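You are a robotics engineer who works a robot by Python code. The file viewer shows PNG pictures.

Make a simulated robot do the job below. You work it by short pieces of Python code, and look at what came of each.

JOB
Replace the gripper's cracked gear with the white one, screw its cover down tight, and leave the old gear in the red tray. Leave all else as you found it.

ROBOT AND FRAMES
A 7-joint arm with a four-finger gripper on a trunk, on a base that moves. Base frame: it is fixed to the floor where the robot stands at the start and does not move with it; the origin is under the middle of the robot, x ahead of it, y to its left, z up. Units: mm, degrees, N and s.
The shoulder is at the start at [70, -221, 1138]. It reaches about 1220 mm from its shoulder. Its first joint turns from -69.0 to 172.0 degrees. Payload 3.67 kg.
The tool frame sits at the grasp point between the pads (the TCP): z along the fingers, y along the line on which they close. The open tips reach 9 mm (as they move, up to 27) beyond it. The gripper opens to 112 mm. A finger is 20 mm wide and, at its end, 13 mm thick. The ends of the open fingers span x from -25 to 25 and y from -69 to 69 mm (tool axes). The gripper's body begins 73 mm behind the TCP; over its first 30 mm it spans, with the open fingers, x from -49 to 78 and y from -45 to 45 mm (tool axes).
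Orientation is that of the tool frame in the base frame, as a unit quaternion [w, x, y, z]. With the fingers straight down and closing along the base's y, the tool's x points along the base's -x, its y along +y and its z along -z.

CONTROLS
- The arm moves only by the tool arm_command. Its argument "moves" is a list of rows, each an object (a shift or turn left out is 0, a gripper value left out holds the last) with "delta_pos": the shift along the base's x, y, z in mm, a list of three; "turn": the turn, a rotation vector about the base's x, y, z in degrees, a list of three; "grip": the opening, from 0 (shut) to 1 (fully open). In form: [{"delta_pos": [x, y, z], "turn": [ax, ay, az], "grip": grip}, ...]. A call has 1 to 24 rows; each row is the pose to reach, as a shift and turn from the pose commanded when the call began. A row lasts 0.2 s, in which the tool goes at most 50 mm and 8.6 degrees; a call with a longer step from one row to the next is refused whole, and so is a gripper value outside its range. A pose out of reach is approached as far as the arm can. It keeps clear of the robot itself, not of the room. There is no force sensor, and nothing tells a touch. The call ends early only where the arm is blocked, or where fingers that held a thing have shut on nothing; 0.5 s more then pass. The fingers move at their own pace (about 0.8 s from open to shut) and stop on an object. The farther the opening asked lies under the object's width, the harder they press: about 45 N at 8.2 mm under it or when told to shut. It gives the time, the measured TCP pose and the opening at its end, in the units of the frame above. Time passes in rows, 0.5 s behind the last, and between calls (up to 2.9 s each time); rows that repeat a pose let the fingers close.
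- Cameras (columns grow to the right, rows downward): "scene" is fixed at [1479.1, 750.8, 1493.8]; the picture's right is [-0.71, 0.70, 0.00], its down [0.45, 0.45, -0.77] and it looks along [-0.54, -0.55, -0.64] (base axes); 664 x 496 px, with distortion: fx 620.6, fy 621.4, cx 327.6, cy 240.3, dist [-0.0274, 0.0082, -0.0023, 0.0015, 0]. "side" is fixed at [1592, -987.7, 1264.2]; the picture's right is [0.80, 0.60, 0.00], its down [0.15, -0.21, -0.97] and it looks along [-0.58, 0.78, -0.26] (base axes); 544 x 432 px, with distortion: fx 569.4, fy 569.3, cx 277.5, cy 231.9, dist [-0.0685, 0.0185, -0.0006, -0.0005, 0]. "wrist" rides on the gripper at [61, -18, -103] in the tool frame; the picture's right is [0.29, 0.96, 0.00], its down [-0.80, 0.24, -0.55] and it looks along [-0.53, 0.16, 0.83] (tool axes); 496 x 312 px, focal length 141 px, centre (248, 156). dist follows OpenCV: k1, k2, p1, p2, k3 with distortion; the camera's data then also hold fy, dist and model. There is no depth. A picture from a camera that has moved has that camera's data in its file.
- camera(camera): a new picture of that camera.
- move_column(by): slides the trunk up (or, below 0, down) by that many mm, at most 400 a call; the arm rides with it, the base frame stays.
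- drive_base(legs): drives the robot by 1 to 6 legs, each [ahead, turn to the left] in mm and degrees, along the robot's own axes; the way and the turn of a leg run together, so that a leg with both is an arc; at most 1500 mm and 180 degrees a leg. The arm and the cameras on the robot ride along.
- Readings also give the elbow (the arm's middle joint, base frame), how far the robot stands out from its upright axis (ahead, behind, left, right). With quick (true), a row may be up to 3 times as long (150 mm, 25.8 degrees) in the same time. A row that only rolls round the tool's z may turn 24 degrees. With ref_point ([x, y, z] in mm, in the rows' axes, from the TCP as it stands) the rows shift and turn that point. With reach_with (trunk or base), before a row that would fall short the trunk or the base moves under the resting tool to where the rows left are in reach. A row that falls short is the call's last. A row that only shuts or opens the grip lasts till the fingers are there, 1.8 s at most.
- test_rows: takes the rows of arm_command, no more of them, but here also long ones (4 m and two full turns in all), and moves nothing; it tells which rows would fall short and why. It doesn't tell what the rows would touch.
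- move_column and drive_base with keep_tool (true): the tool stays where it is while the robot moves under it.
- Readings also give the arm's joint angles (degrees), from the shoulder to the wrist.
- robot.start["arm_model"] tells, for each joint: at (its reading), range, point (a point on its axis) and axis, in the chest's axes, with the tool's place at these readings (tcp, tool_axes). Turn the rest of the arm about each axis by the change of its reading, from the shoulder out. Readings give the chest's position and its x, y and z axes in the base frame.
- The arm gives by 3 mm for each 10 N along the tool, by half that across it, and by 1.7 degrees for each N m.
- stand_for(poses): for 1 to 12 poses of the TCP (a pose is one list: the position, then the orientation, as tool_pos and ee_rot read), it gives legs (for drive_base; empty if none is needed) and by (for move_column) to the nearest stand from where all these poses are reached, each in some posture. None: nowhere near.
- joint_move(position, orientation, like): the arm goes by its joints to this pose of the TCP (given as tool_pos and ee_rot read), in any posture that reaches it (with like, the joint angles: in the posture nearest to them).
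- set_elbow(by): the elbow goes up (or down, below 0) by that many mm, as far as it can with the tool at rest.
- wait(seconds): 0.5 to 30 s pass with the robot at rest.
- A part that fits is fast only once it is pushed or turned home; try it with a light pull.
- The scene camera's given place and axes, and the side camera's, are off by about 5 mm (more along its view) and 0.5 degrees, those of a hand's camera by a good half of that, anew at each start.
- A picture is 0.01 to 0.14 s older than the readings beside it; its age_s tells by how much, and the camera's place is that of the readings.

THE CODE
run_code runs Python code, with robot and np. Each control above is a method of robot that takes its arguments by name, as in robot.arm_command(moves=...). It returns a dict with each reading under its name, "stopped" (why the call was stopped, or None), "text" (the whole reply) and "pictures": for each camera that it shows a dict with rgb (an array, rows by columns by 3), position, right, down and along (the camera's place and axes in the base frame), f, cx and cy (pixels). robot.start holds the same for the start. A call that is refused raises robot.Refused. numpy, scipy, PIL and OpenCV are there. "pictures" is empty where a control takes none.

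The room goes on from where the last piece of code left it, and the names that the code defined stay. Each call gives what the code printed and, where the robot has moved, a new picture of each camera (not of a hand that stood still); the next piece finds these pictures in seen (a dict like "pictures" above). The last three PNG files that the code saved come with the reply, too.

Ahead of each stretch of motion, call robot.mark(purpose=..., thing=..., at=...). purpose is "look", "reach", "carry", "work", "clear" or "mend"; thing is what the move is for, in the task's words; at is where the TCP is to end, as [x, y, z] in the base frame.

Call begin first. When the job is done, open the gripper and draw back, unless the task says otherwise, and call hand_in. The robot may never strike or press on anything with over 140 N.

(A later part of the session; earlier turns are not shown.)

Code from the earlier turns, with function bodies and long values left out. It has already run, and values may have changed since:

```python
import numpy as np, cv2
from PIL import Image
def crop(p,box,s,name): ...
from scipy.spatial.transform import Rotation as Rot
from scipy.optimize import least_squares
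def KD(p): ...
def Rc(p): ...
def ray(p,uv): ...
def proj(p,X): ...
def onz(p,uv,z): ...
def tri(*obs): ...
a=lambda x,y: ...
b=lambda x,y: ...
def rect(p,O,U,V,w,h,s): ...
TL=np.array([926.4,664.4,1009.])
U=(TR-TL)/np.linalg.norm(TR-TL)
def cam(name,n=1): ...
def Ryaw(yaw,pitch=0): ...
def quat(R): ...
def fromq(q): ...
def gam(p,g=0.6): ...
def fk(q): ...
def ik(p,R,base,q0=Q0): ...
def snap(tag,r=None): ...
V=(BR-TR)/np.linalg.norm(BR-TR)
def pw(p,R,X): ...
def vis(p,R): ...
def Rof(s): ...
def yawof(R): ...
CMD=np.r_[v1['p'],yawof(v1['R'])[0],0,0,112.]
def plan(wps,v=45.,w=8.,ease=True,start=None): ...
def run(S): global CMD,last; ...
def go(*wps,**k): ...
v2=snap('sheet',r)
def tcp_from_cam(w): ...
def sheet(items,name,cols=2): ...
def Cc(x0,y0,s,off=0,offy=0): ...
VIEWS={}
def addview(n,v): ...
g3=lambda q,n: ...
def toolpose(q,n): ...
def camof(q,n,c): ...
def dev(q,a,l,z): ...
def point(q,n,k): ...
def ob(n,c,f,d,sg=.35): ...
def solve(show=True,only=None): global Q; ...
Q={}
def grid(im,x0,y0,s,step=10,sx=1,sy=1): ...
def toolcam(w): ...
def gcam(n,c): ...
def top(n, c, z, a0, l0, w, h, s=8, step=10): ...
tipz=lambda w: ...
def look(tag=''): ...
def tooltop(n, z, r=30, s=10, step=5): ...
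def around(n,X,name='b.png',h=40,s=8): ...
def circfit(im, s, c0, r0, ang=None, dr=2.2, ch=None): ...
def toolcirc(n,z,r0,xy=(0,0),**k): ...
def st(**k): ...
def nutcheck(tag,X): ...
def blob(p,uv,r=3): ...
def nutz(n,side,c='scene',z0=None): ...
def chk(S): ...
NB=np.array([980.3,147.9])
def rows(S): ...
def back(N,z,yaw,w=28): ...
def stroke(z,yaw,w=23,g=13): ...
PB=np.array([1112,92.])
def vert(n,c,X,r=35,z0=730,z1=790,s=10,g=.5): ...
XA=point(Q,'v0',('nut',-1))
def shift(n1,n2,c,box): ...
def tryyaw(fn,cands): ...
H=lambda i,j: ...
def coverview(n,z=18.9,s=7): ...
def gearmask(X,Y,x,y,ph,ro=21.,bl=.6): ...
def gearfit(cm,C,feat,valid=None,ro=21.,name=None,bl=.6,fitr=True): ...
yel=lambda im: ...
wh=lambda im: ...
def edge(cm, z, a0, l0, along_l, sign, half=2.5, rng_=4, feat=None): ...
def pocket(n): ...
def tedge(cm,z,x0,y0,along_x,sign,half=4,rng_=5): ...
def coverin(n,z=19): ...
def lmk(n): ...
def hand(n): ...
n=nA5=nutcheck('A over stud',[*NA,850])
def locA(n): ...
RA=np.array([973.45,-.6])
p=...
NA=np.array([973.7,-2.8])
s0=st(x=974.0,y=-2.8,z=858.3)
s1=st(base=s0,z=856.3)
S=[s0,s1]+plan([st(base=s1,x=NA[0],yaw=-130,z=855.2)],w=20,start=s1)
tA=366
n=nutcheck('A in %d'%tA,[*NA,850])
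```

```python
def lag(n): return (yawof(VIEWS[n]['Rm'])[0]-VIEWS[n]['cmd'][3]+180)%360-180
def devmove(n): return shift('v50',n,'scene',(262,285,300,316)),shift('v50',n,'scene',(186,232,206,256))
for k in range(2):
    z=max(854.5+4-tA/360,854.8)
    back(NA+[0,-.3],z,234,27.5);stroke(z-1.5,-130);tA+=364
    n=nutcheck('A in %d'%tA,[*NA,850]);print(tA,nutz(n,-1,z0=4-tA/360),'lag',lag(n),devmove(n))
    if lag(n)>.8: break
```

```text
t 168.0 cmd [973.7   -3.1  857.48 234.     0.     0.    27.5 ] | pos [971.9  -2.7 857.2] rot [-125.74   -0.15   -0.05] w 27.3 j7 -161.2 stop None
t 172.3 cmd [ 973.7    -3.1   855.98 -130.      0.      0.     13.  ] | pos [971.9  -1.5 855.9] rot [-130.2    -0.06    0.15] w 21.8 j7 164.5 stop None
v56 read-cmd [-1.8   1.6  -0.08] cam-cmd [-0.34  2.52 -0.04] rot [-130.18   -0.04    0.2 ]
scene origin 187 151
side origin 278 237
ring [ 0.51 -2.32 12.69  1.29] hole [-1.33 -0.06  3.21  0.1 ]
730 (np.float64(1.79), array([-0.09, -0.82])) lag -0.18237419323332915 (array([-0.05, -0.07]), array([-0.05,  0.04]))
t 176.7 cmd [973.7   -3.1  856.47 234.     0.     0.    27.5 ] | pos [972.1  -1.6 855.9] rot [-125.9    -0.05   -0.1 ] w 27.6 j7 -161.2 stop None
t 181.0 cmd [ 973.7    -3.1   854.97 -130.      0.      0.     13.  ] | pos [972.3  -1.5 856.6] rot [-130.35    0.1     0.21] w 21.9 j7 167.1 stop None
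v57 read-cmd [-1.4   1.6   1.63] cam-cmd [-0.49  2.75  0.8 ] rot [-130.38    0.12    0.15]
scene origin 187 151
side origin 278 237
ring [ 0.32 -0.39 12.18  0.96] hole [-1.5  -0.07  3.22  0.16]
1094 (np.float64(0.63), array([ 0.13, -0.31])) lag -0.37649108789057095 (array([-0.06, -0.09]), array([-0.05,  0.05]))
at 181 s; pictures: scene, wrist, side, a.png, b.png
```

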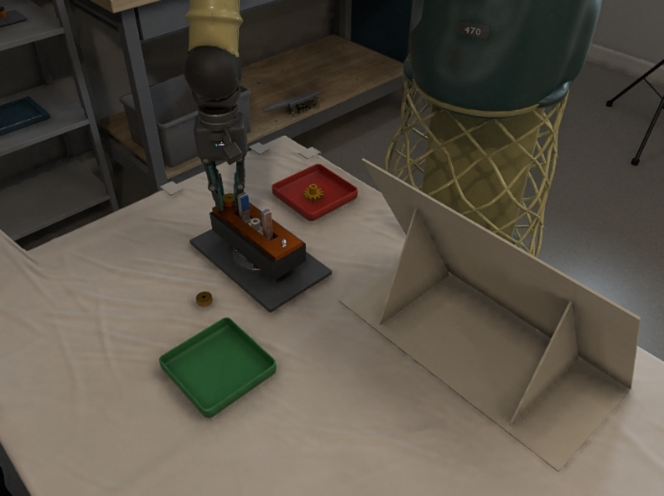

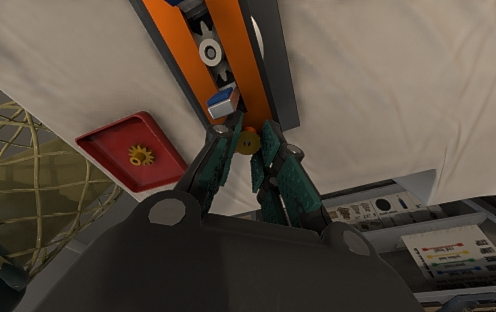

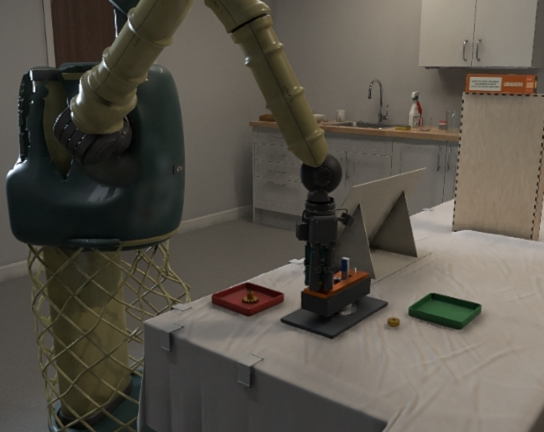

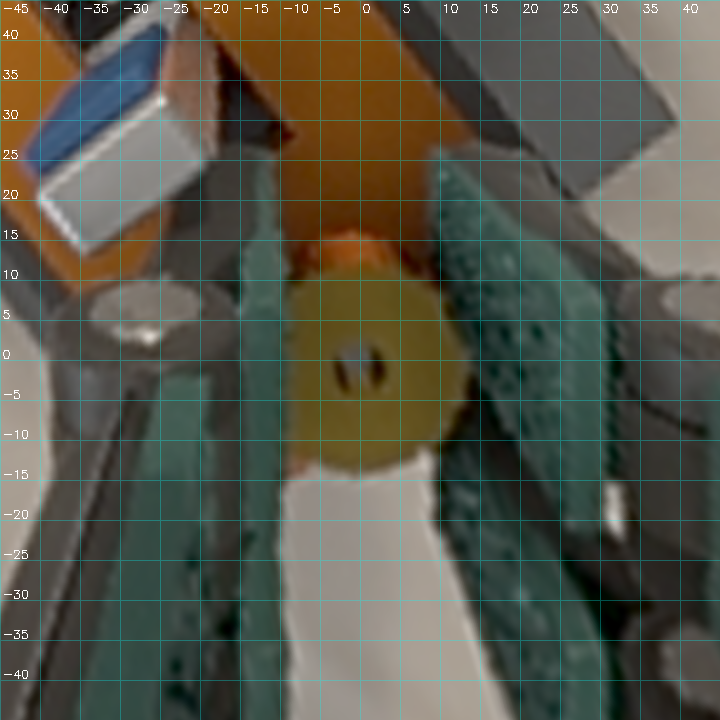

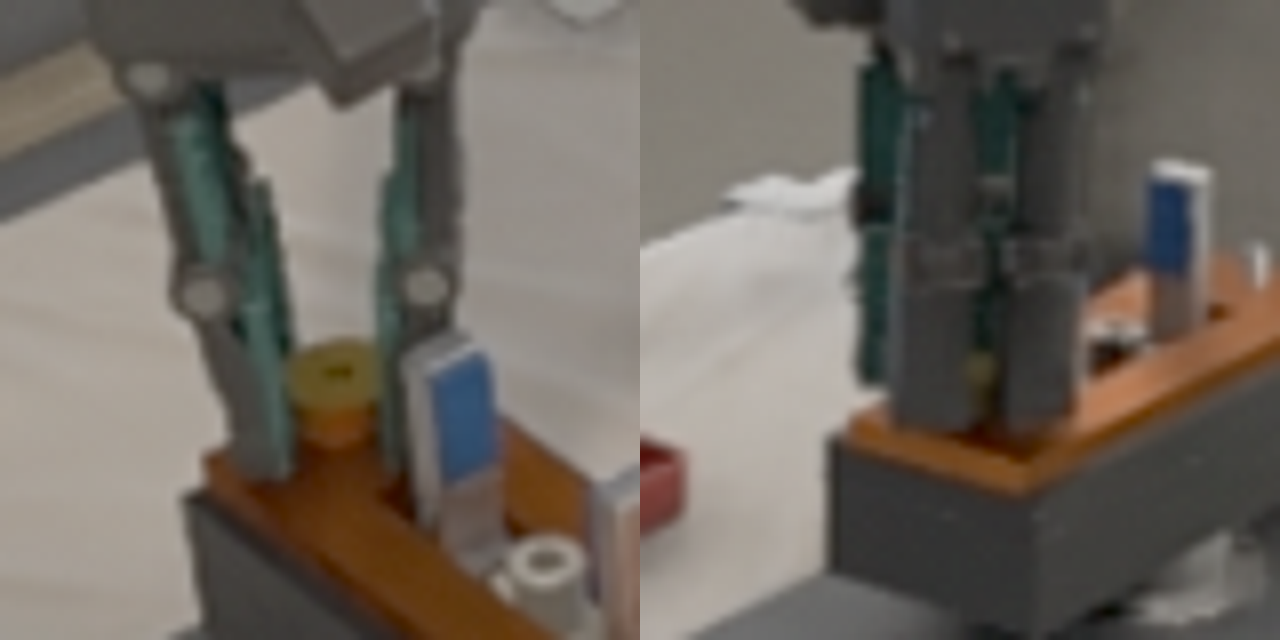

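```python
back(NA+[0,-.3],855.8,234,27.5)
for y,z in((-50,854.8),(-130,854.4)):
    tA+=CMD[3]-y;stroke(z,y,w=23 if y>-100 else 14)
    n=nutcheck('A in %d'%tA,[*NA,850]);print(tA,nutz(n,-1,z0=4-tA/360),'lag',lag(n),devmove(n))
    if lag(n)>.8: break
```

```text
t 185.4 cmd [973.7  -3.1 855.8 234.    0.    0.   27.5] | pos [973.1  -1.7 855.7] rot [-125.74   -0.15   -0.05] w 27.8 j7 -161.2 stop None
t 189.1 cmd [973.7  -3.1 854.8 -50.    0.    0.   13. ] | pos [972.1  -2.4 855.6] rot [-50.41  -0.1    0.21] w 22.0 j7 112.3 stop None
v58 read-cmd [-1.6  0.7  0.8] cam-cmd [-1.51  1.61  1.04] rot [-50.39  -0.06   0.16]
scene origin 187 151
side origin 278 237
ring [-1.07 -1.53 13.85  1.08] hole [-0.75 -0.12  3.51  0.35]
1378.0 (np.float64(0.42), array([-1.27, -0.04])) lag -0.3941978629306391 (array([-0.06, -0.07]), array([ 0.06, -0.07]))
t 190.9 cmd [ 973.7   -3.1  854.4 -130.     0.     0.    13. ] | pos [972.1  -2.4 855.3] rot [-129.95    0.06   -0.15] w 22.0 j7 157.7 stop None
v59 read-cmd [-1.6  0.7  0.9] cam-cmd [-1.64  3.43  0.08] rot [-129.99    0.08   -0.04]
scene origin 187 151
side origin 278 237
ring [-1.9  -0.97 14.    0.48] hole [-0.45 -0.54  3.55  0.35]
1458.0 (np.float64(0.14), array([ 0.18, -0.09])) lag 0.014341248237798254 (array([-0.07, -0.08]), array([-0.07,  0.05]))
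at 191 s; pictures: scene, wrist, side, a.png, b.png
```

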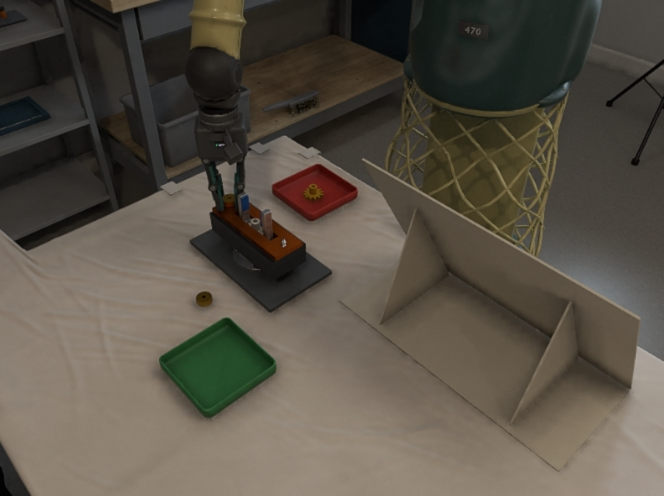

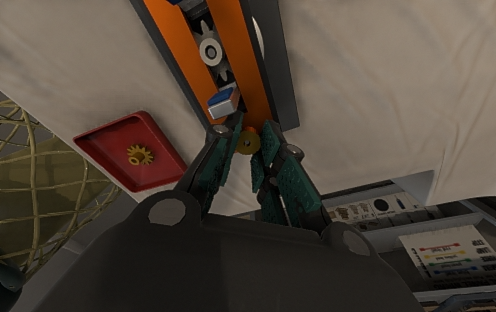

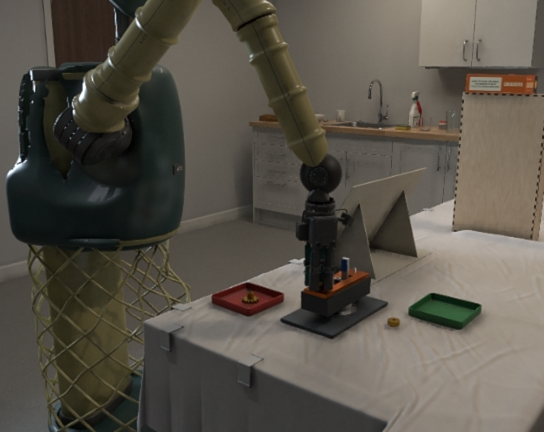

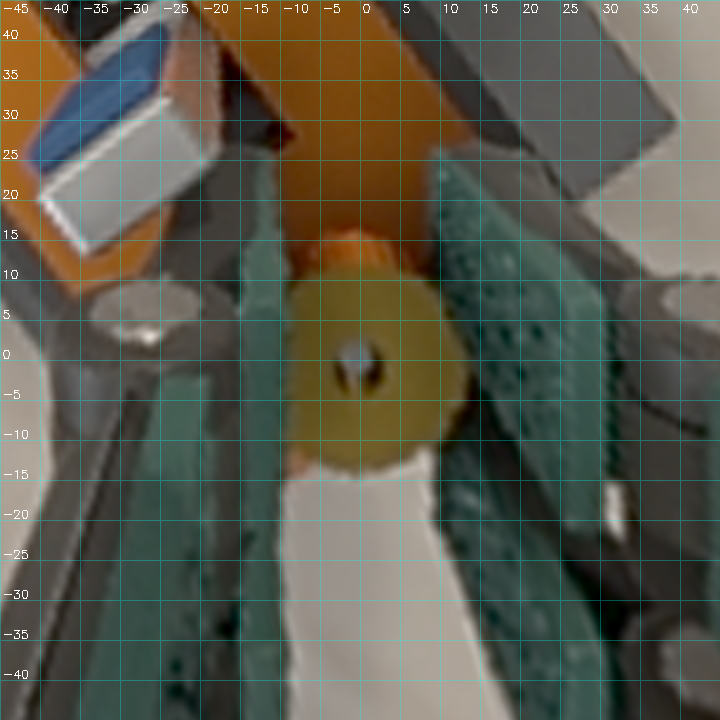

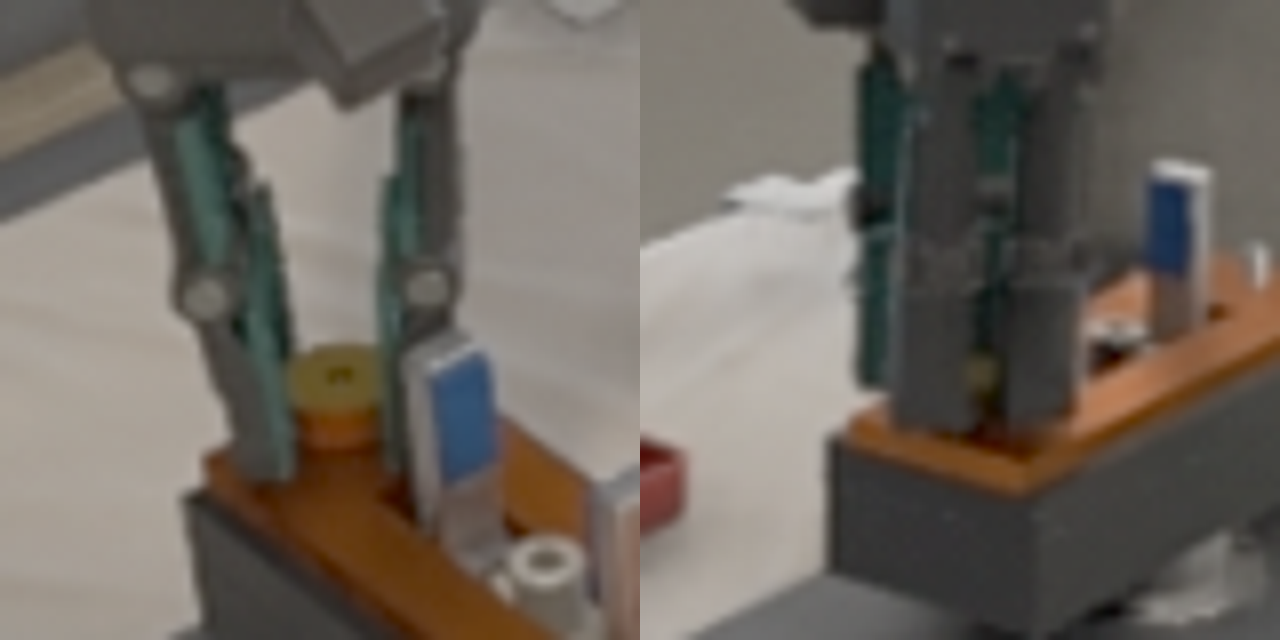

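```python
back(NA+[0,-.3],855.3,234,27.5)
for y,z in((130,854.4),(-130,853.8)):
    tA+=CMD[3]-y;stroke(z,y,w=18 if y>0 else 23)
    n=nutcheck('A in %d'%tA,[*NA,850]);print(tA,nutz(n,-1,z0=4-tA/360),'lag',lag(n),devmove(n))
    if lag(n)>.8: break
```

```text
t 195.2 cmd [973.7  -3.1 855.3 234.    0.    0.   27.5] | pos [972.8  -1.9 854.8] rot [-126.     -0.15   -0.05] w 27.7 j7 -161.1 stop None
t 197.4 cmd [973.7  -3.1 854.4 130.    0.    0.   13. ] | pos [973.    0.3 855.9] rot [131.07  -0.04   0.36] w 22.7 j7 -59.6 stop None
v60 read-cmd [-0.7  3.4  1.5] cam-cmd [-0.17  2.23  0.37] rot [131.04  -0.     0.38]
scene origin 187 151
side origin 278 237
ring [-1.07 -0.23 13.65  0.26] hole [-0.61 -0.22  3.52  0.21]
1562.0 (np.float64(-0.05), array([-0.87,  0.13])) lag 1.0414800964521191 (array([-0.04, -0.07]), array([-0.1 ,  0.02]))
at 197 s; pictures: scene, wrist, side, a.png, b.png
```

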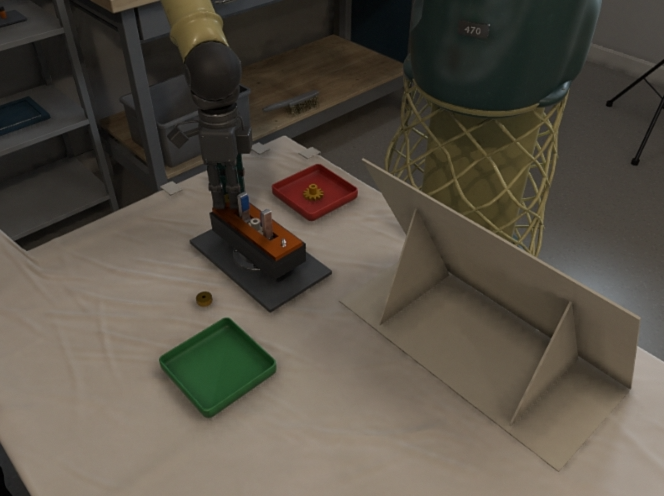

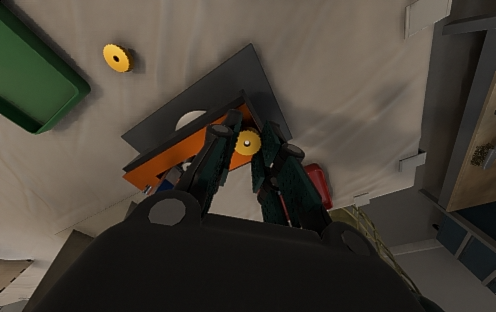

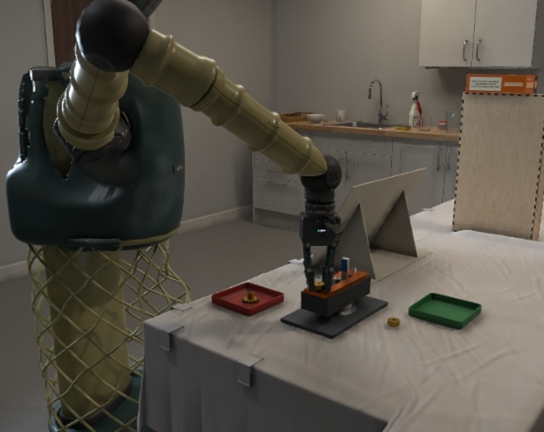

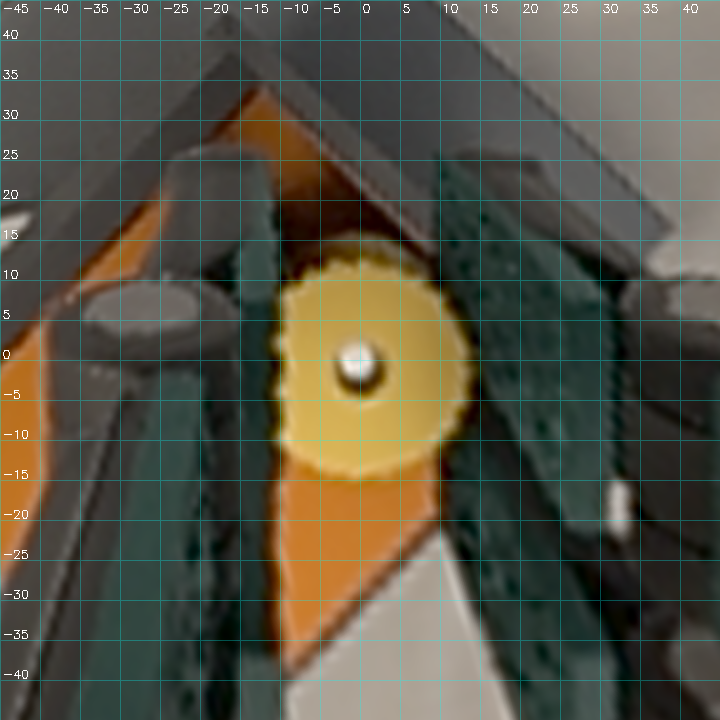

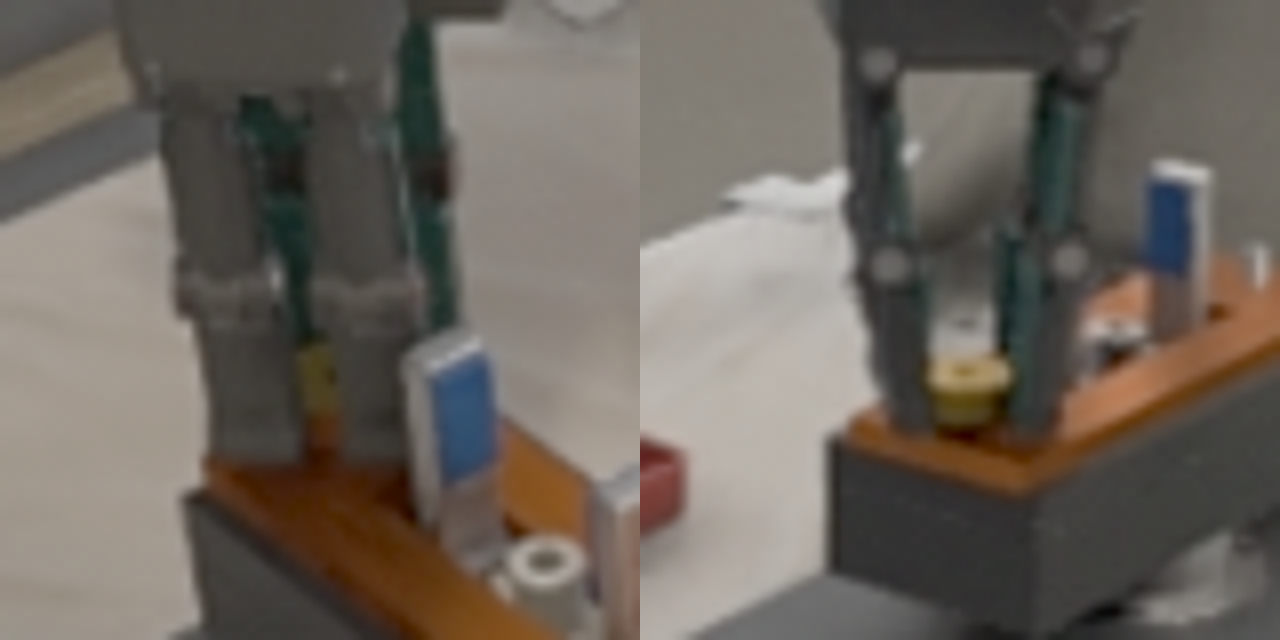

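```python
S=plan([st(yaw=87.5,w=0)],w=8,start=st(w=0));run(S);tA+=42.5
n=nutcheck('A in %d'%tA,[*NA,850]);print(tA,'lag',lag(n),devmove(n))
Image.fromarray(np.hstack([vert(k,'side',XA,r=25,z0=805,z1=855) for k in('v13','v60')])).save('c.png')
```

```text
t 199.0 cmd [973.7  -3.1 854.4  87.5   0.    0.    0. ] | pos [973.    0.3 855.8] rot [88.22  0.16  0.16] w 22.9 j7 -17.8 stop None
v61 read-cmd [-0.7  3.4  1.4] cam-cmd [0.22 1.85 0.42] rot [88.2   0.14  0.17]
scene origin 187 151
side origin 278 237
ring [ 1.2  -1.15 14.5   0.79] hole [-1.06  0.01  3.16  0.1 ]
1604.5 lag 0.7030231563097402 (array([-0.04, -0.06]), array([-0.07, -0.08]))
at 199 s; pictures: scene, wrist, side, a.png, b.png, c.png
```

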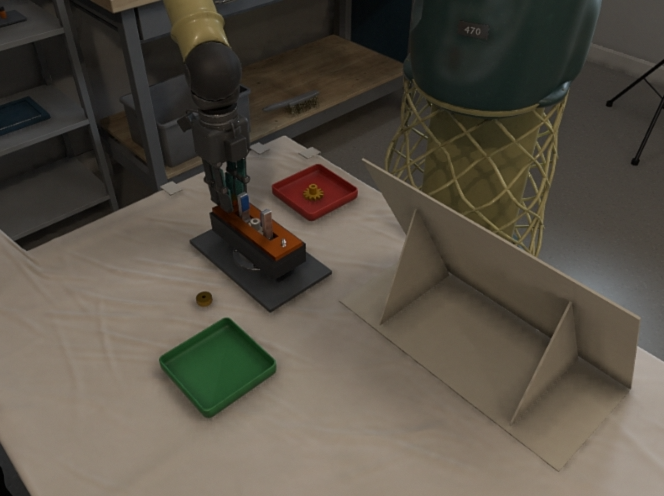

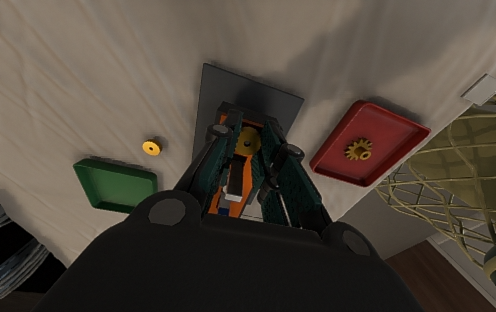

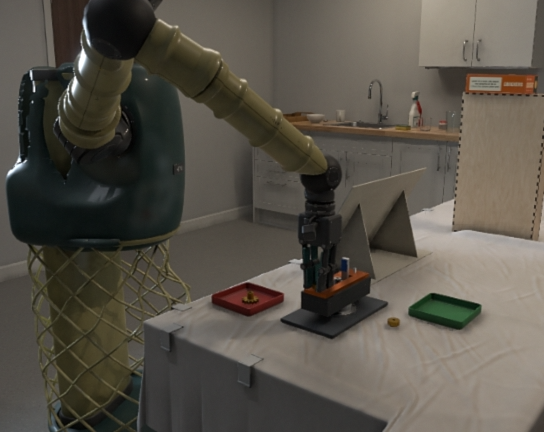

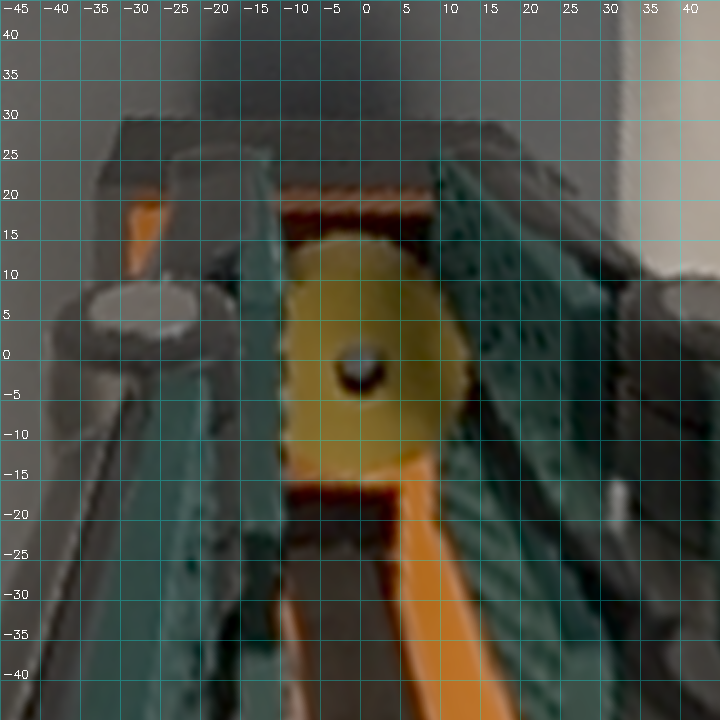

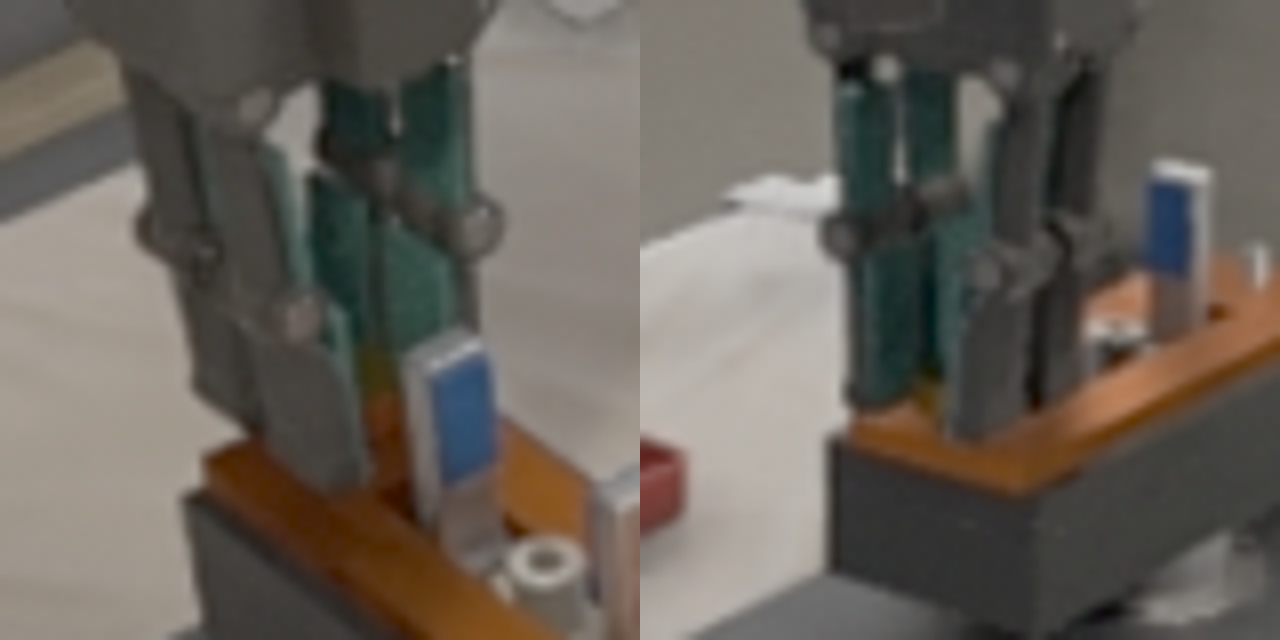

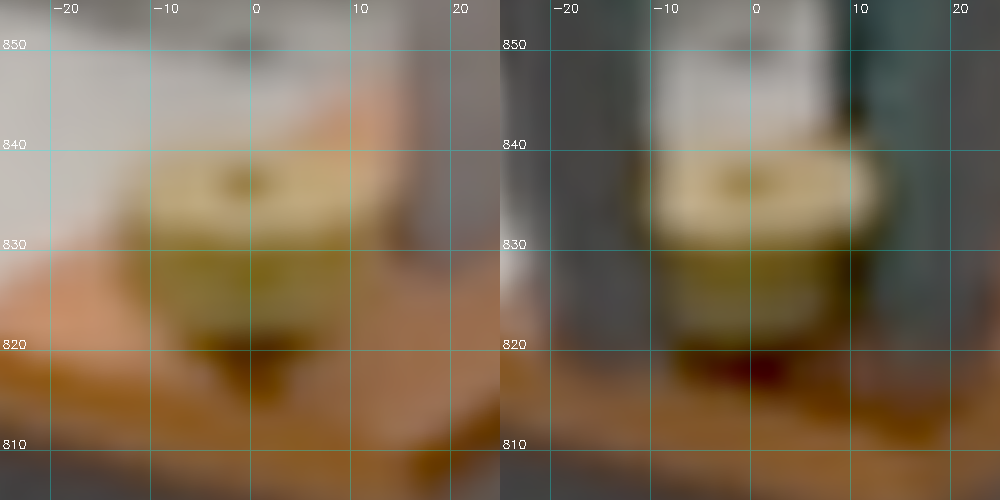

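```python
im=rect(cam0 if False else v2['wrist'],TL+175*V+105*U,U,V,150,110,10);Image.fromarray(im).save('a.png')
Image.fromarray(np.hstack([tooltop(k,z,8,20,100) for k,z in(('v4',20),('v16',21.6),('v59',18.5),('v60',18.7),('v61',18.7))])).save('b.png')
```

```text
at 199 s; pictures: a.png, b.png
```

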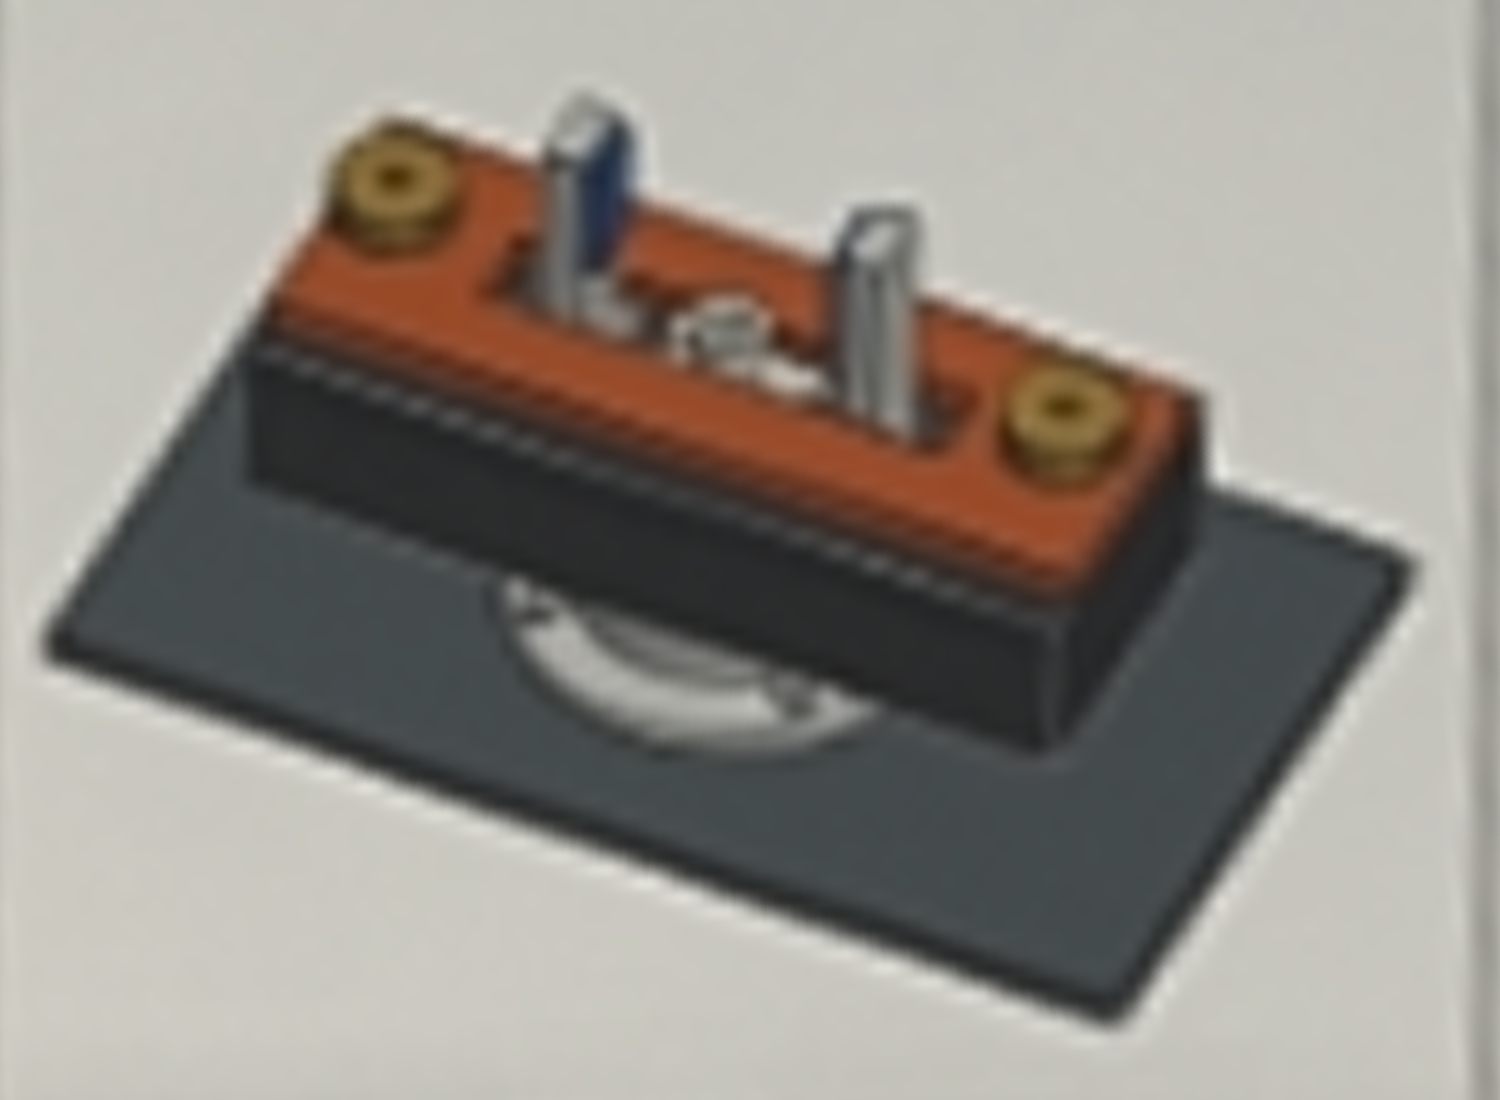

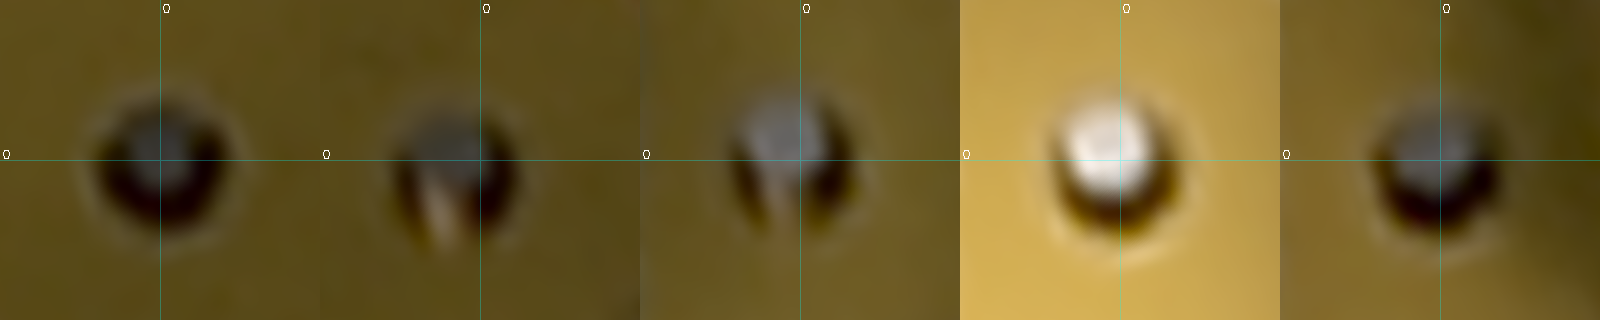

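```python
# sheet frame: X along (right), Y back, Z up from cover top
pts=[((-90,-29,0),(270,305)),((90,29,0),(1185,392)),((-90,29,0),(398,115)),((90,-29,0),(1068,572)),
((-51.4,-9,0),(490,290)),((-51.4,9,0),(522,237)),((51.4,9,0),(975,392)),((51.4,-9,0),(940,452)),
((-119,-69,-71.3),(50,630)),((119,-69,-71.3),(1115,992)),((119,69,-71.3),(1412,555))]
def mod(x):
    R=Rot.from_euler('zx',[x[0],x[1]],degrees=True)
    def pr(P):
        c=R.apply(P);k=1/(1+c[1]*x[2]);return np.array([x[3]+x[5]*c[0]*k+x[7]*c[2]*k,x[4]-x[6]*c[2]*k+x[8]*c[0]*k])
    e=[(pr(P)-np.array(u))/5 for P,u in pts]
    e+=[(pr((-x[9],0,46.6))-(583,123))/4,(pr((x[9],0,46.6))-(882,235))/4,(pr((-75,0,x[10]))-(396,180))/2,(pr((75,0,x[10]))-(1065,409))/2,(pr((0,0,7.8))-(731,322))/5]
    return np.r_[np.ravel(e),(x[5]-x[6])/.05,x[7]/.05,x[8]/.05]
o=least_squares(mod,[-25,45,0,730,340,5,5,0,0,33,15]);print(o.x,o.fun.std(),np.sqrt(np.diag(np.linalg.inv(o.jac.T@o.jac)))[-1])
```

```text
[-25.73  45.19  -0.   731.34 343.96   4.94   4.96  -0.    -0.    34.    14.13] 0.669173549232293 0.5719716651752947
at 199 s; pictures: none, as the robot has not moved
```

```python
robot.mark(purpose="clear",thing="right thumb nut of the cover",at=[973,-2,900])
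s1=st(w=38)
run([s1,st(base=s1,z=866),st(base=s1,z=885),st(base=s1,z=903)])
robot.mark(purpose="reach",thing="left thumb nut of the cover",at=[1111.3,93,772.5])
S=plan([st(x=1050,y=45,z=903,yaw=110),st(x=1108,y=88,z=840,yaw=138),st(x=1112,y=92,z=786,yaw=150)],v=30,w=8.4,ease=False)
S+=[st(base=S[-1],z=777),st(base=S[-1],z=772.6)]
assert chk(S);run(S);n=nutcheck('at parked B',[*PB,765]);print(nutz(n,-1))
```

```text
t 200.5 cmd [973.7  -3.1 903.   87.5   0.    0.   38. ] | pos [971.1  -0.6 902.5] rot [87.73 -0.    0.16] w 37.9 j7 -18.8 stop None
t 203.2 cmd [1112.    92.   772.6  150.     0.     0.    38. ] | pos [1109.8   93.5  773.9] rot [149.98  -0.06   0.22] w 37.9 j7 -88.3 stop None
v62 read-cmd [-2.2  1.5  1.3] cam-cmd [0.05 0.67 0.22] rot [150.    -0.03   0.13]
scene origin 162 252
side origin 354 275
ring [-0.56 -0.09 13.3   0.18] hole [-0.65 -0.    2.84  0.09]
(np.float64(0.01), array([ 0.1 , -0.02]))
at 203 s; pictures: scene, wrist, side, a.png, b.png
```

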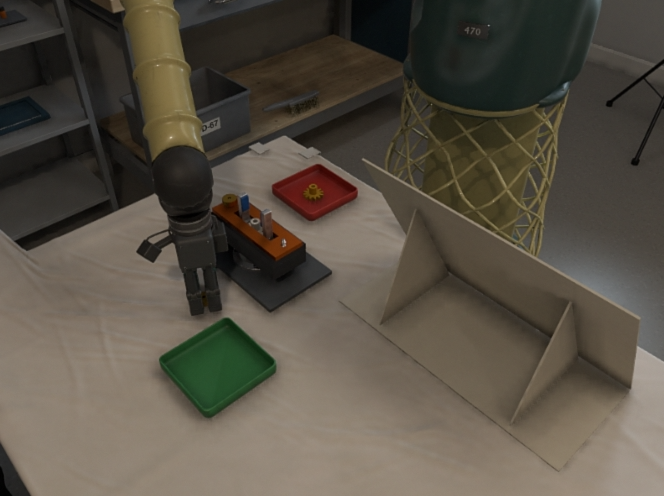

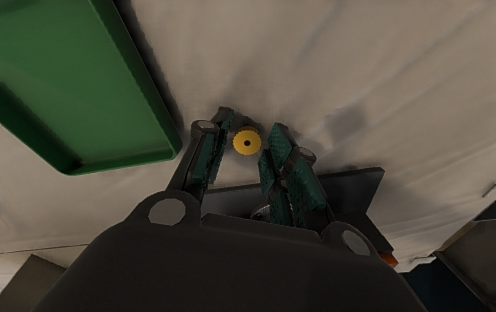

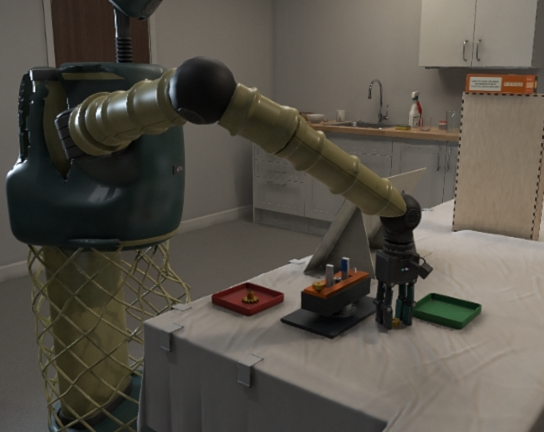

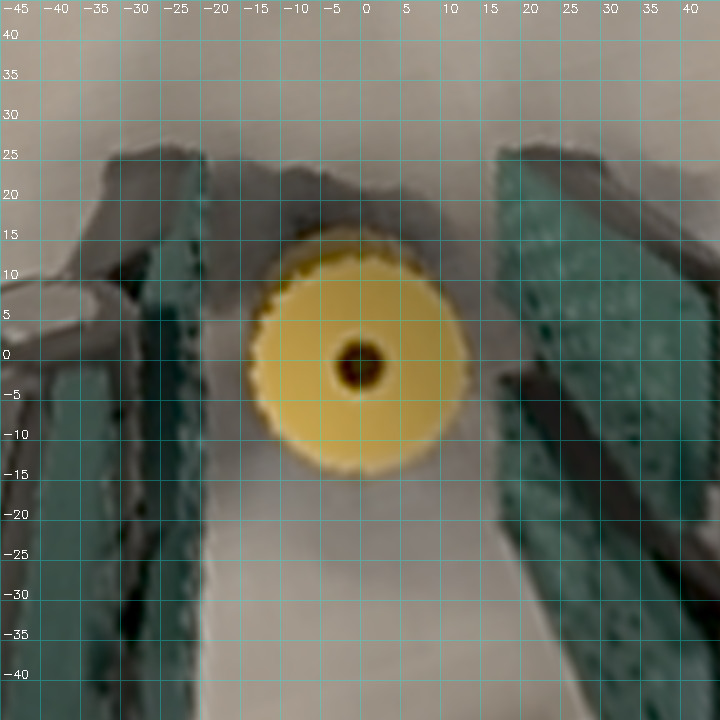

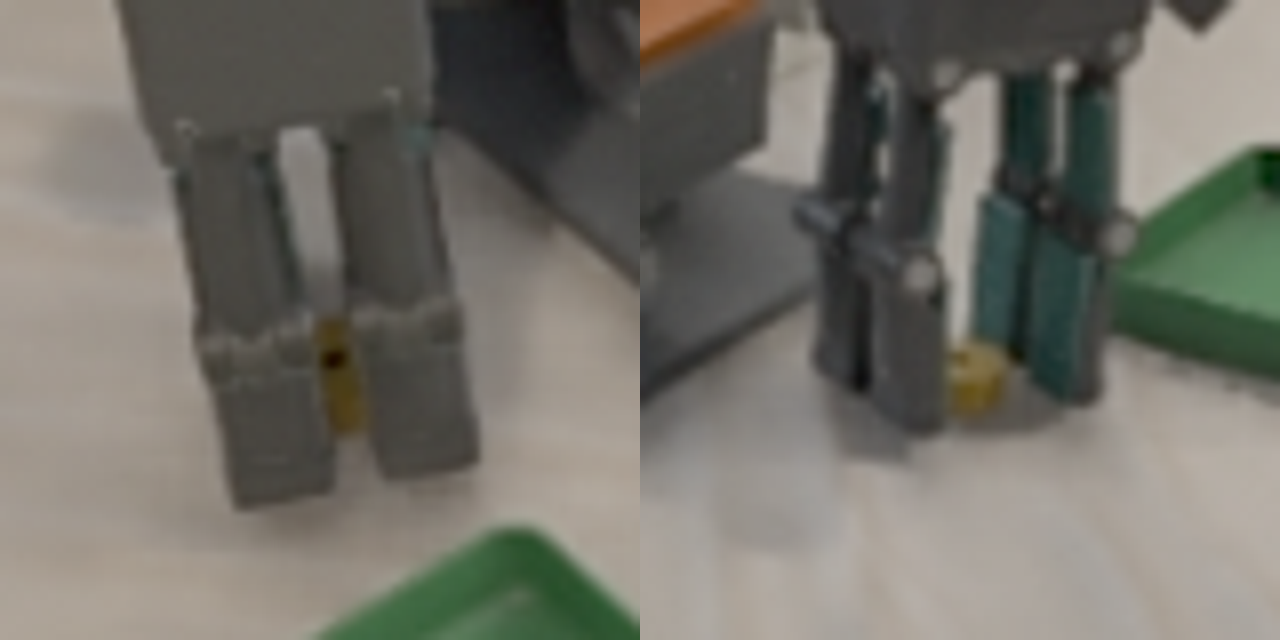

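```python
robot.mark(purpose="carry",thing="left thumb nut of the cover",at=[979.6,148.6,860])
run([st(w=13)]);assert 20<last['grip_width']<25
S=[st(z=782)]
S+=plan([st(x=1108,y=94,z=835,yaw=166),st(x=1058,y=120,z=893,yaw=195),st(x=990,y=146,z=898,yaw=222),st(x=NB[0]+.4,y=NB[1],z=882,yaw=232.5)],v=28,w=8.4,start=S[-1],ease=False)
S+=[st(base=S[-1],z=876),st(base=S[-1],z=873)]
assert chk(S);run(S);n=nB5=nutcheck('B over stud',[*NB,850])
def locB(n):
    cm=gcam(n,'wrist');z=Q['zp']
    e=np.array([edge(cm,z,68.7,92,0,1,18,6),edge(cm,z,-68.7,100,0,-1,12,6),edge(cm,z,40,118.8,1,1,20,6),edge(cm,z,-40,118.8,1,1,20,6)])
    p=toolpose(Q,n)[0];o=p-(dev(Q,(e[0]+e[1])/2,(e[2]+e[3])/2-118.8,0)-dev(Q,0,0,0));print(n,e,o);return o
RB=np.mean([locB(k) for k in('v6','v8','v9','v10','v11')],0)[:2];p=locB(n);print(RB,p[:2]-RB)
```

```text
t 203.8 cmd [1112.    92.   772.6  150.     0.     0.    13. ] | pos [1110.    93.2  773.6] rot [149.98   0.05   0.25] w 21.9 j7 -88.3 stop None
t 206.9 cmd [980.7 147.9 873.  232.5   0.    0.   13. ] | pos [978.7 149.3 874. ] rot [-127.43    0.1    -0.05] w 21.9 j7 -152.6 stop None
v63 read-cmd [-2.   1.4  1. ] cam-cmd [-1.95  1.68  0.06] rot [-127.46    0.14   -0.07]
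scene origin 242 191
side origin 315 221
ring [ 0.93 -0.48 14.98  0.55] hole [-1.22 -0.12  3.13  0.09]
v6 [ 68.4  -70.75 120.25 120.25] [980.21 147.5  856.6 ]
v8 [ 68.55 -70.65 119.85 119.65] [980.21 147.58 857.28]
v9 [ 68.95 -70.55 120.2  119.85] [980.35 147.69 858.8 ]
v10 [ 69.4  -69.75 119.4  119.  ] [980.18 147.61 859.65]
v11 [ 68.85 -70.3  120.05 119.85] [980.03 148.03 862.7 ]
v63 [ 68.35 -70.85 119.85 119.75] [979.93 148.39 873.53]
[980.2  147.68] [-0.26  0.71]
at 207 s; pictures: scene, wrist, side, a.png, b.png
```

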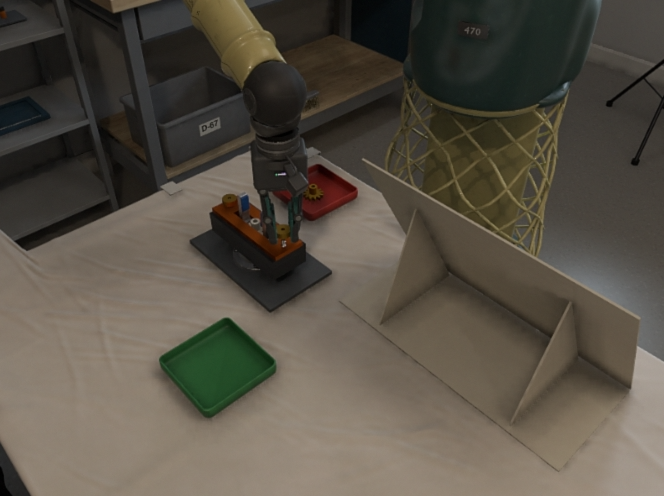

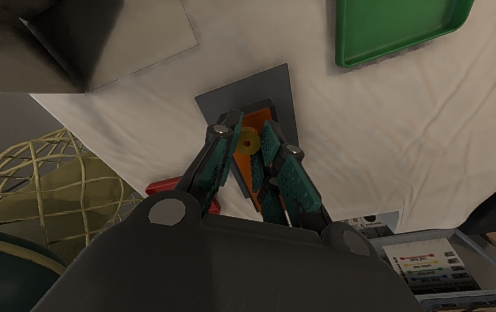

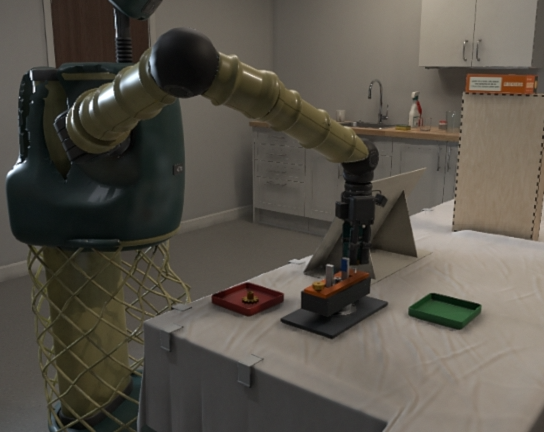

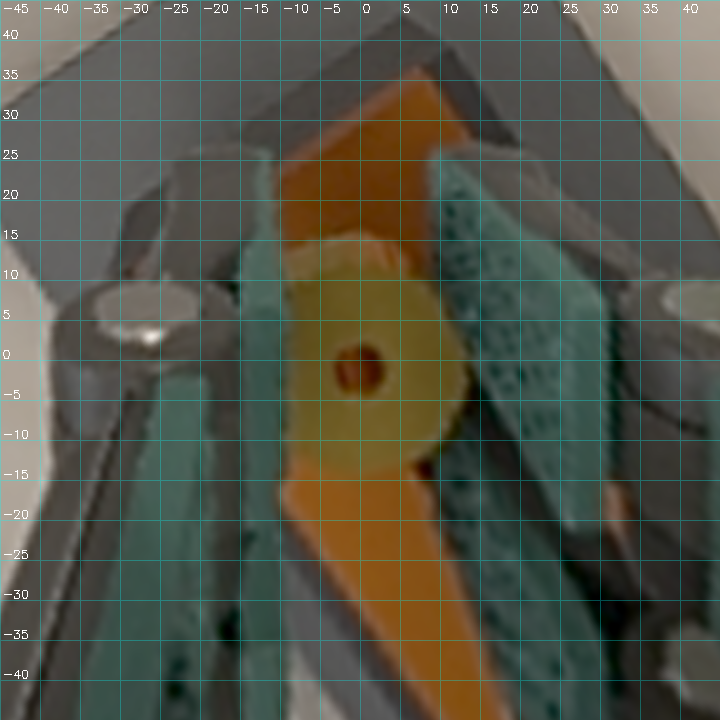

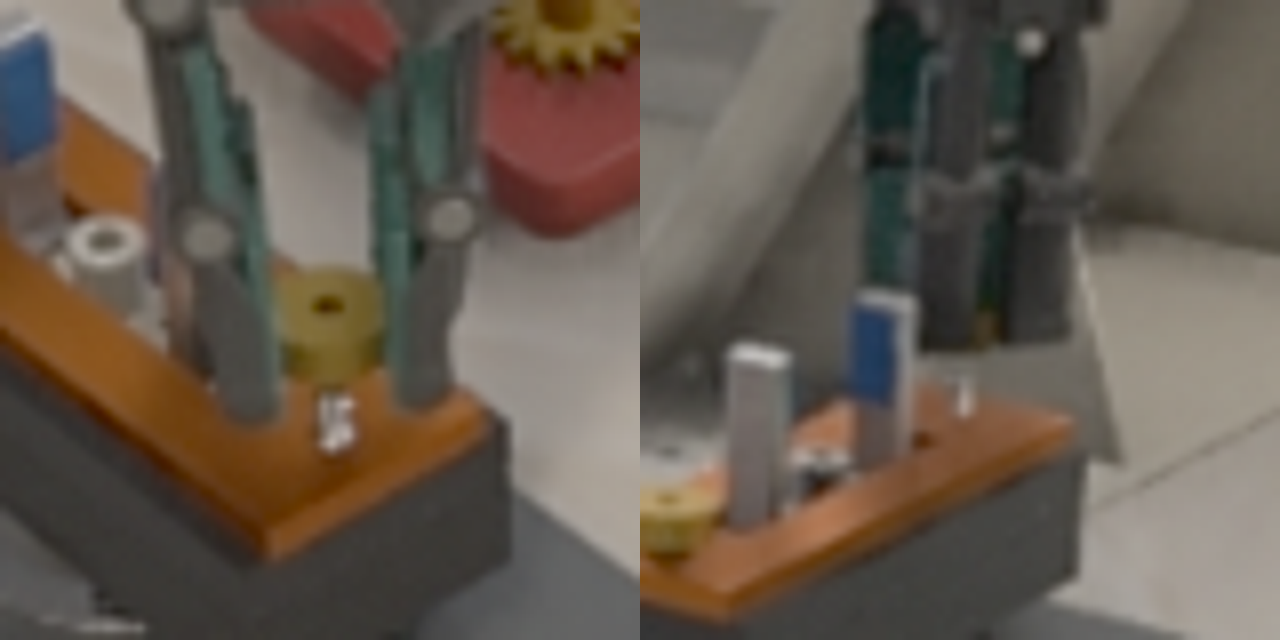

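```python
NB=np.array([980.8,147.4])
run([st(x=NB[0],y=NB[1],z=z) for z in(871,869,867,864.5,862)]);n=nutcheck('B on stud',[*NB,850]);p=locB(n);print(p[:2]-RB,nutz(n,1,z0=7))
if p[2]<863.8:
    robot.mark(purpose="work",thing="left thumb nut of the cover",at=[979.6,148.6,855])
    s0=st(z=859);s1=st(base=s0,z=856.3)
    for y in(-125,-110,-97.5):
        S=[s0,s1]+plan([st(base=s1,yaw=y,z=855.2)],w=20,start=s1)
        if chk(S): break
    else: raise RuntimeError('reach')
    run(S);tB=232.5-y;print(last['elbow'])
    n=nutcheck('B in %d'%tB,[*NB,850]);print(tB,nutz(n,1,z0=3),'lag',lag(n))
```

```text
t 208.8 cmd [980.8 147.4 862.  232.5   0.    0.   13. ] | pos [980.  148.4 861.1] rot [-127.43    0.05   -0.15] w 21.9 j7 -152.5 stop None
v64 read-cmd [-0.8  1.  -0.9] cam-cmd [-1.68  1.34 -0.75] rot [-127.43    0.11   -0.07]
scene origin 241 191
side origin 315 221
ring [-1.29 -1.21 13.97  0.7 ] hole [-1.19  0.13  2.79  0.1 ]
v64 [ 68.25 -70.65 120.   119.75] [980.71 147.45 861.18]
[ 0.52 -0.23] (np.float64(6.27), array([-0.6 , -2.92]))
t 213.4 cmd [ 980.8  147.4  855.2 -125.     0.     0.    13. ] | pos [978.6 147.8 857.4] rot [-125.23    0.2    -0.11] w 21.9 j7 155.8 stop None
[750.1, 16.4, 1479.6]
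v65 read-cmd [-2.2  0.4  2.2] cam-cmd [-1.53  1.79  1.69] rot [-125.27    0.26   -0.09]
scene origin 241 191
side origin 315 221
ring [-1.66 -1.02 13.87  0.95] hole [-1.38 -0.02  3.08  0.08]
357.5 (np.float64(2.86), array([-0.18, -1.34])) lag -0.27070921534954095
at 213 s; pictures: scene, wrist, side, a.png, b.png
```

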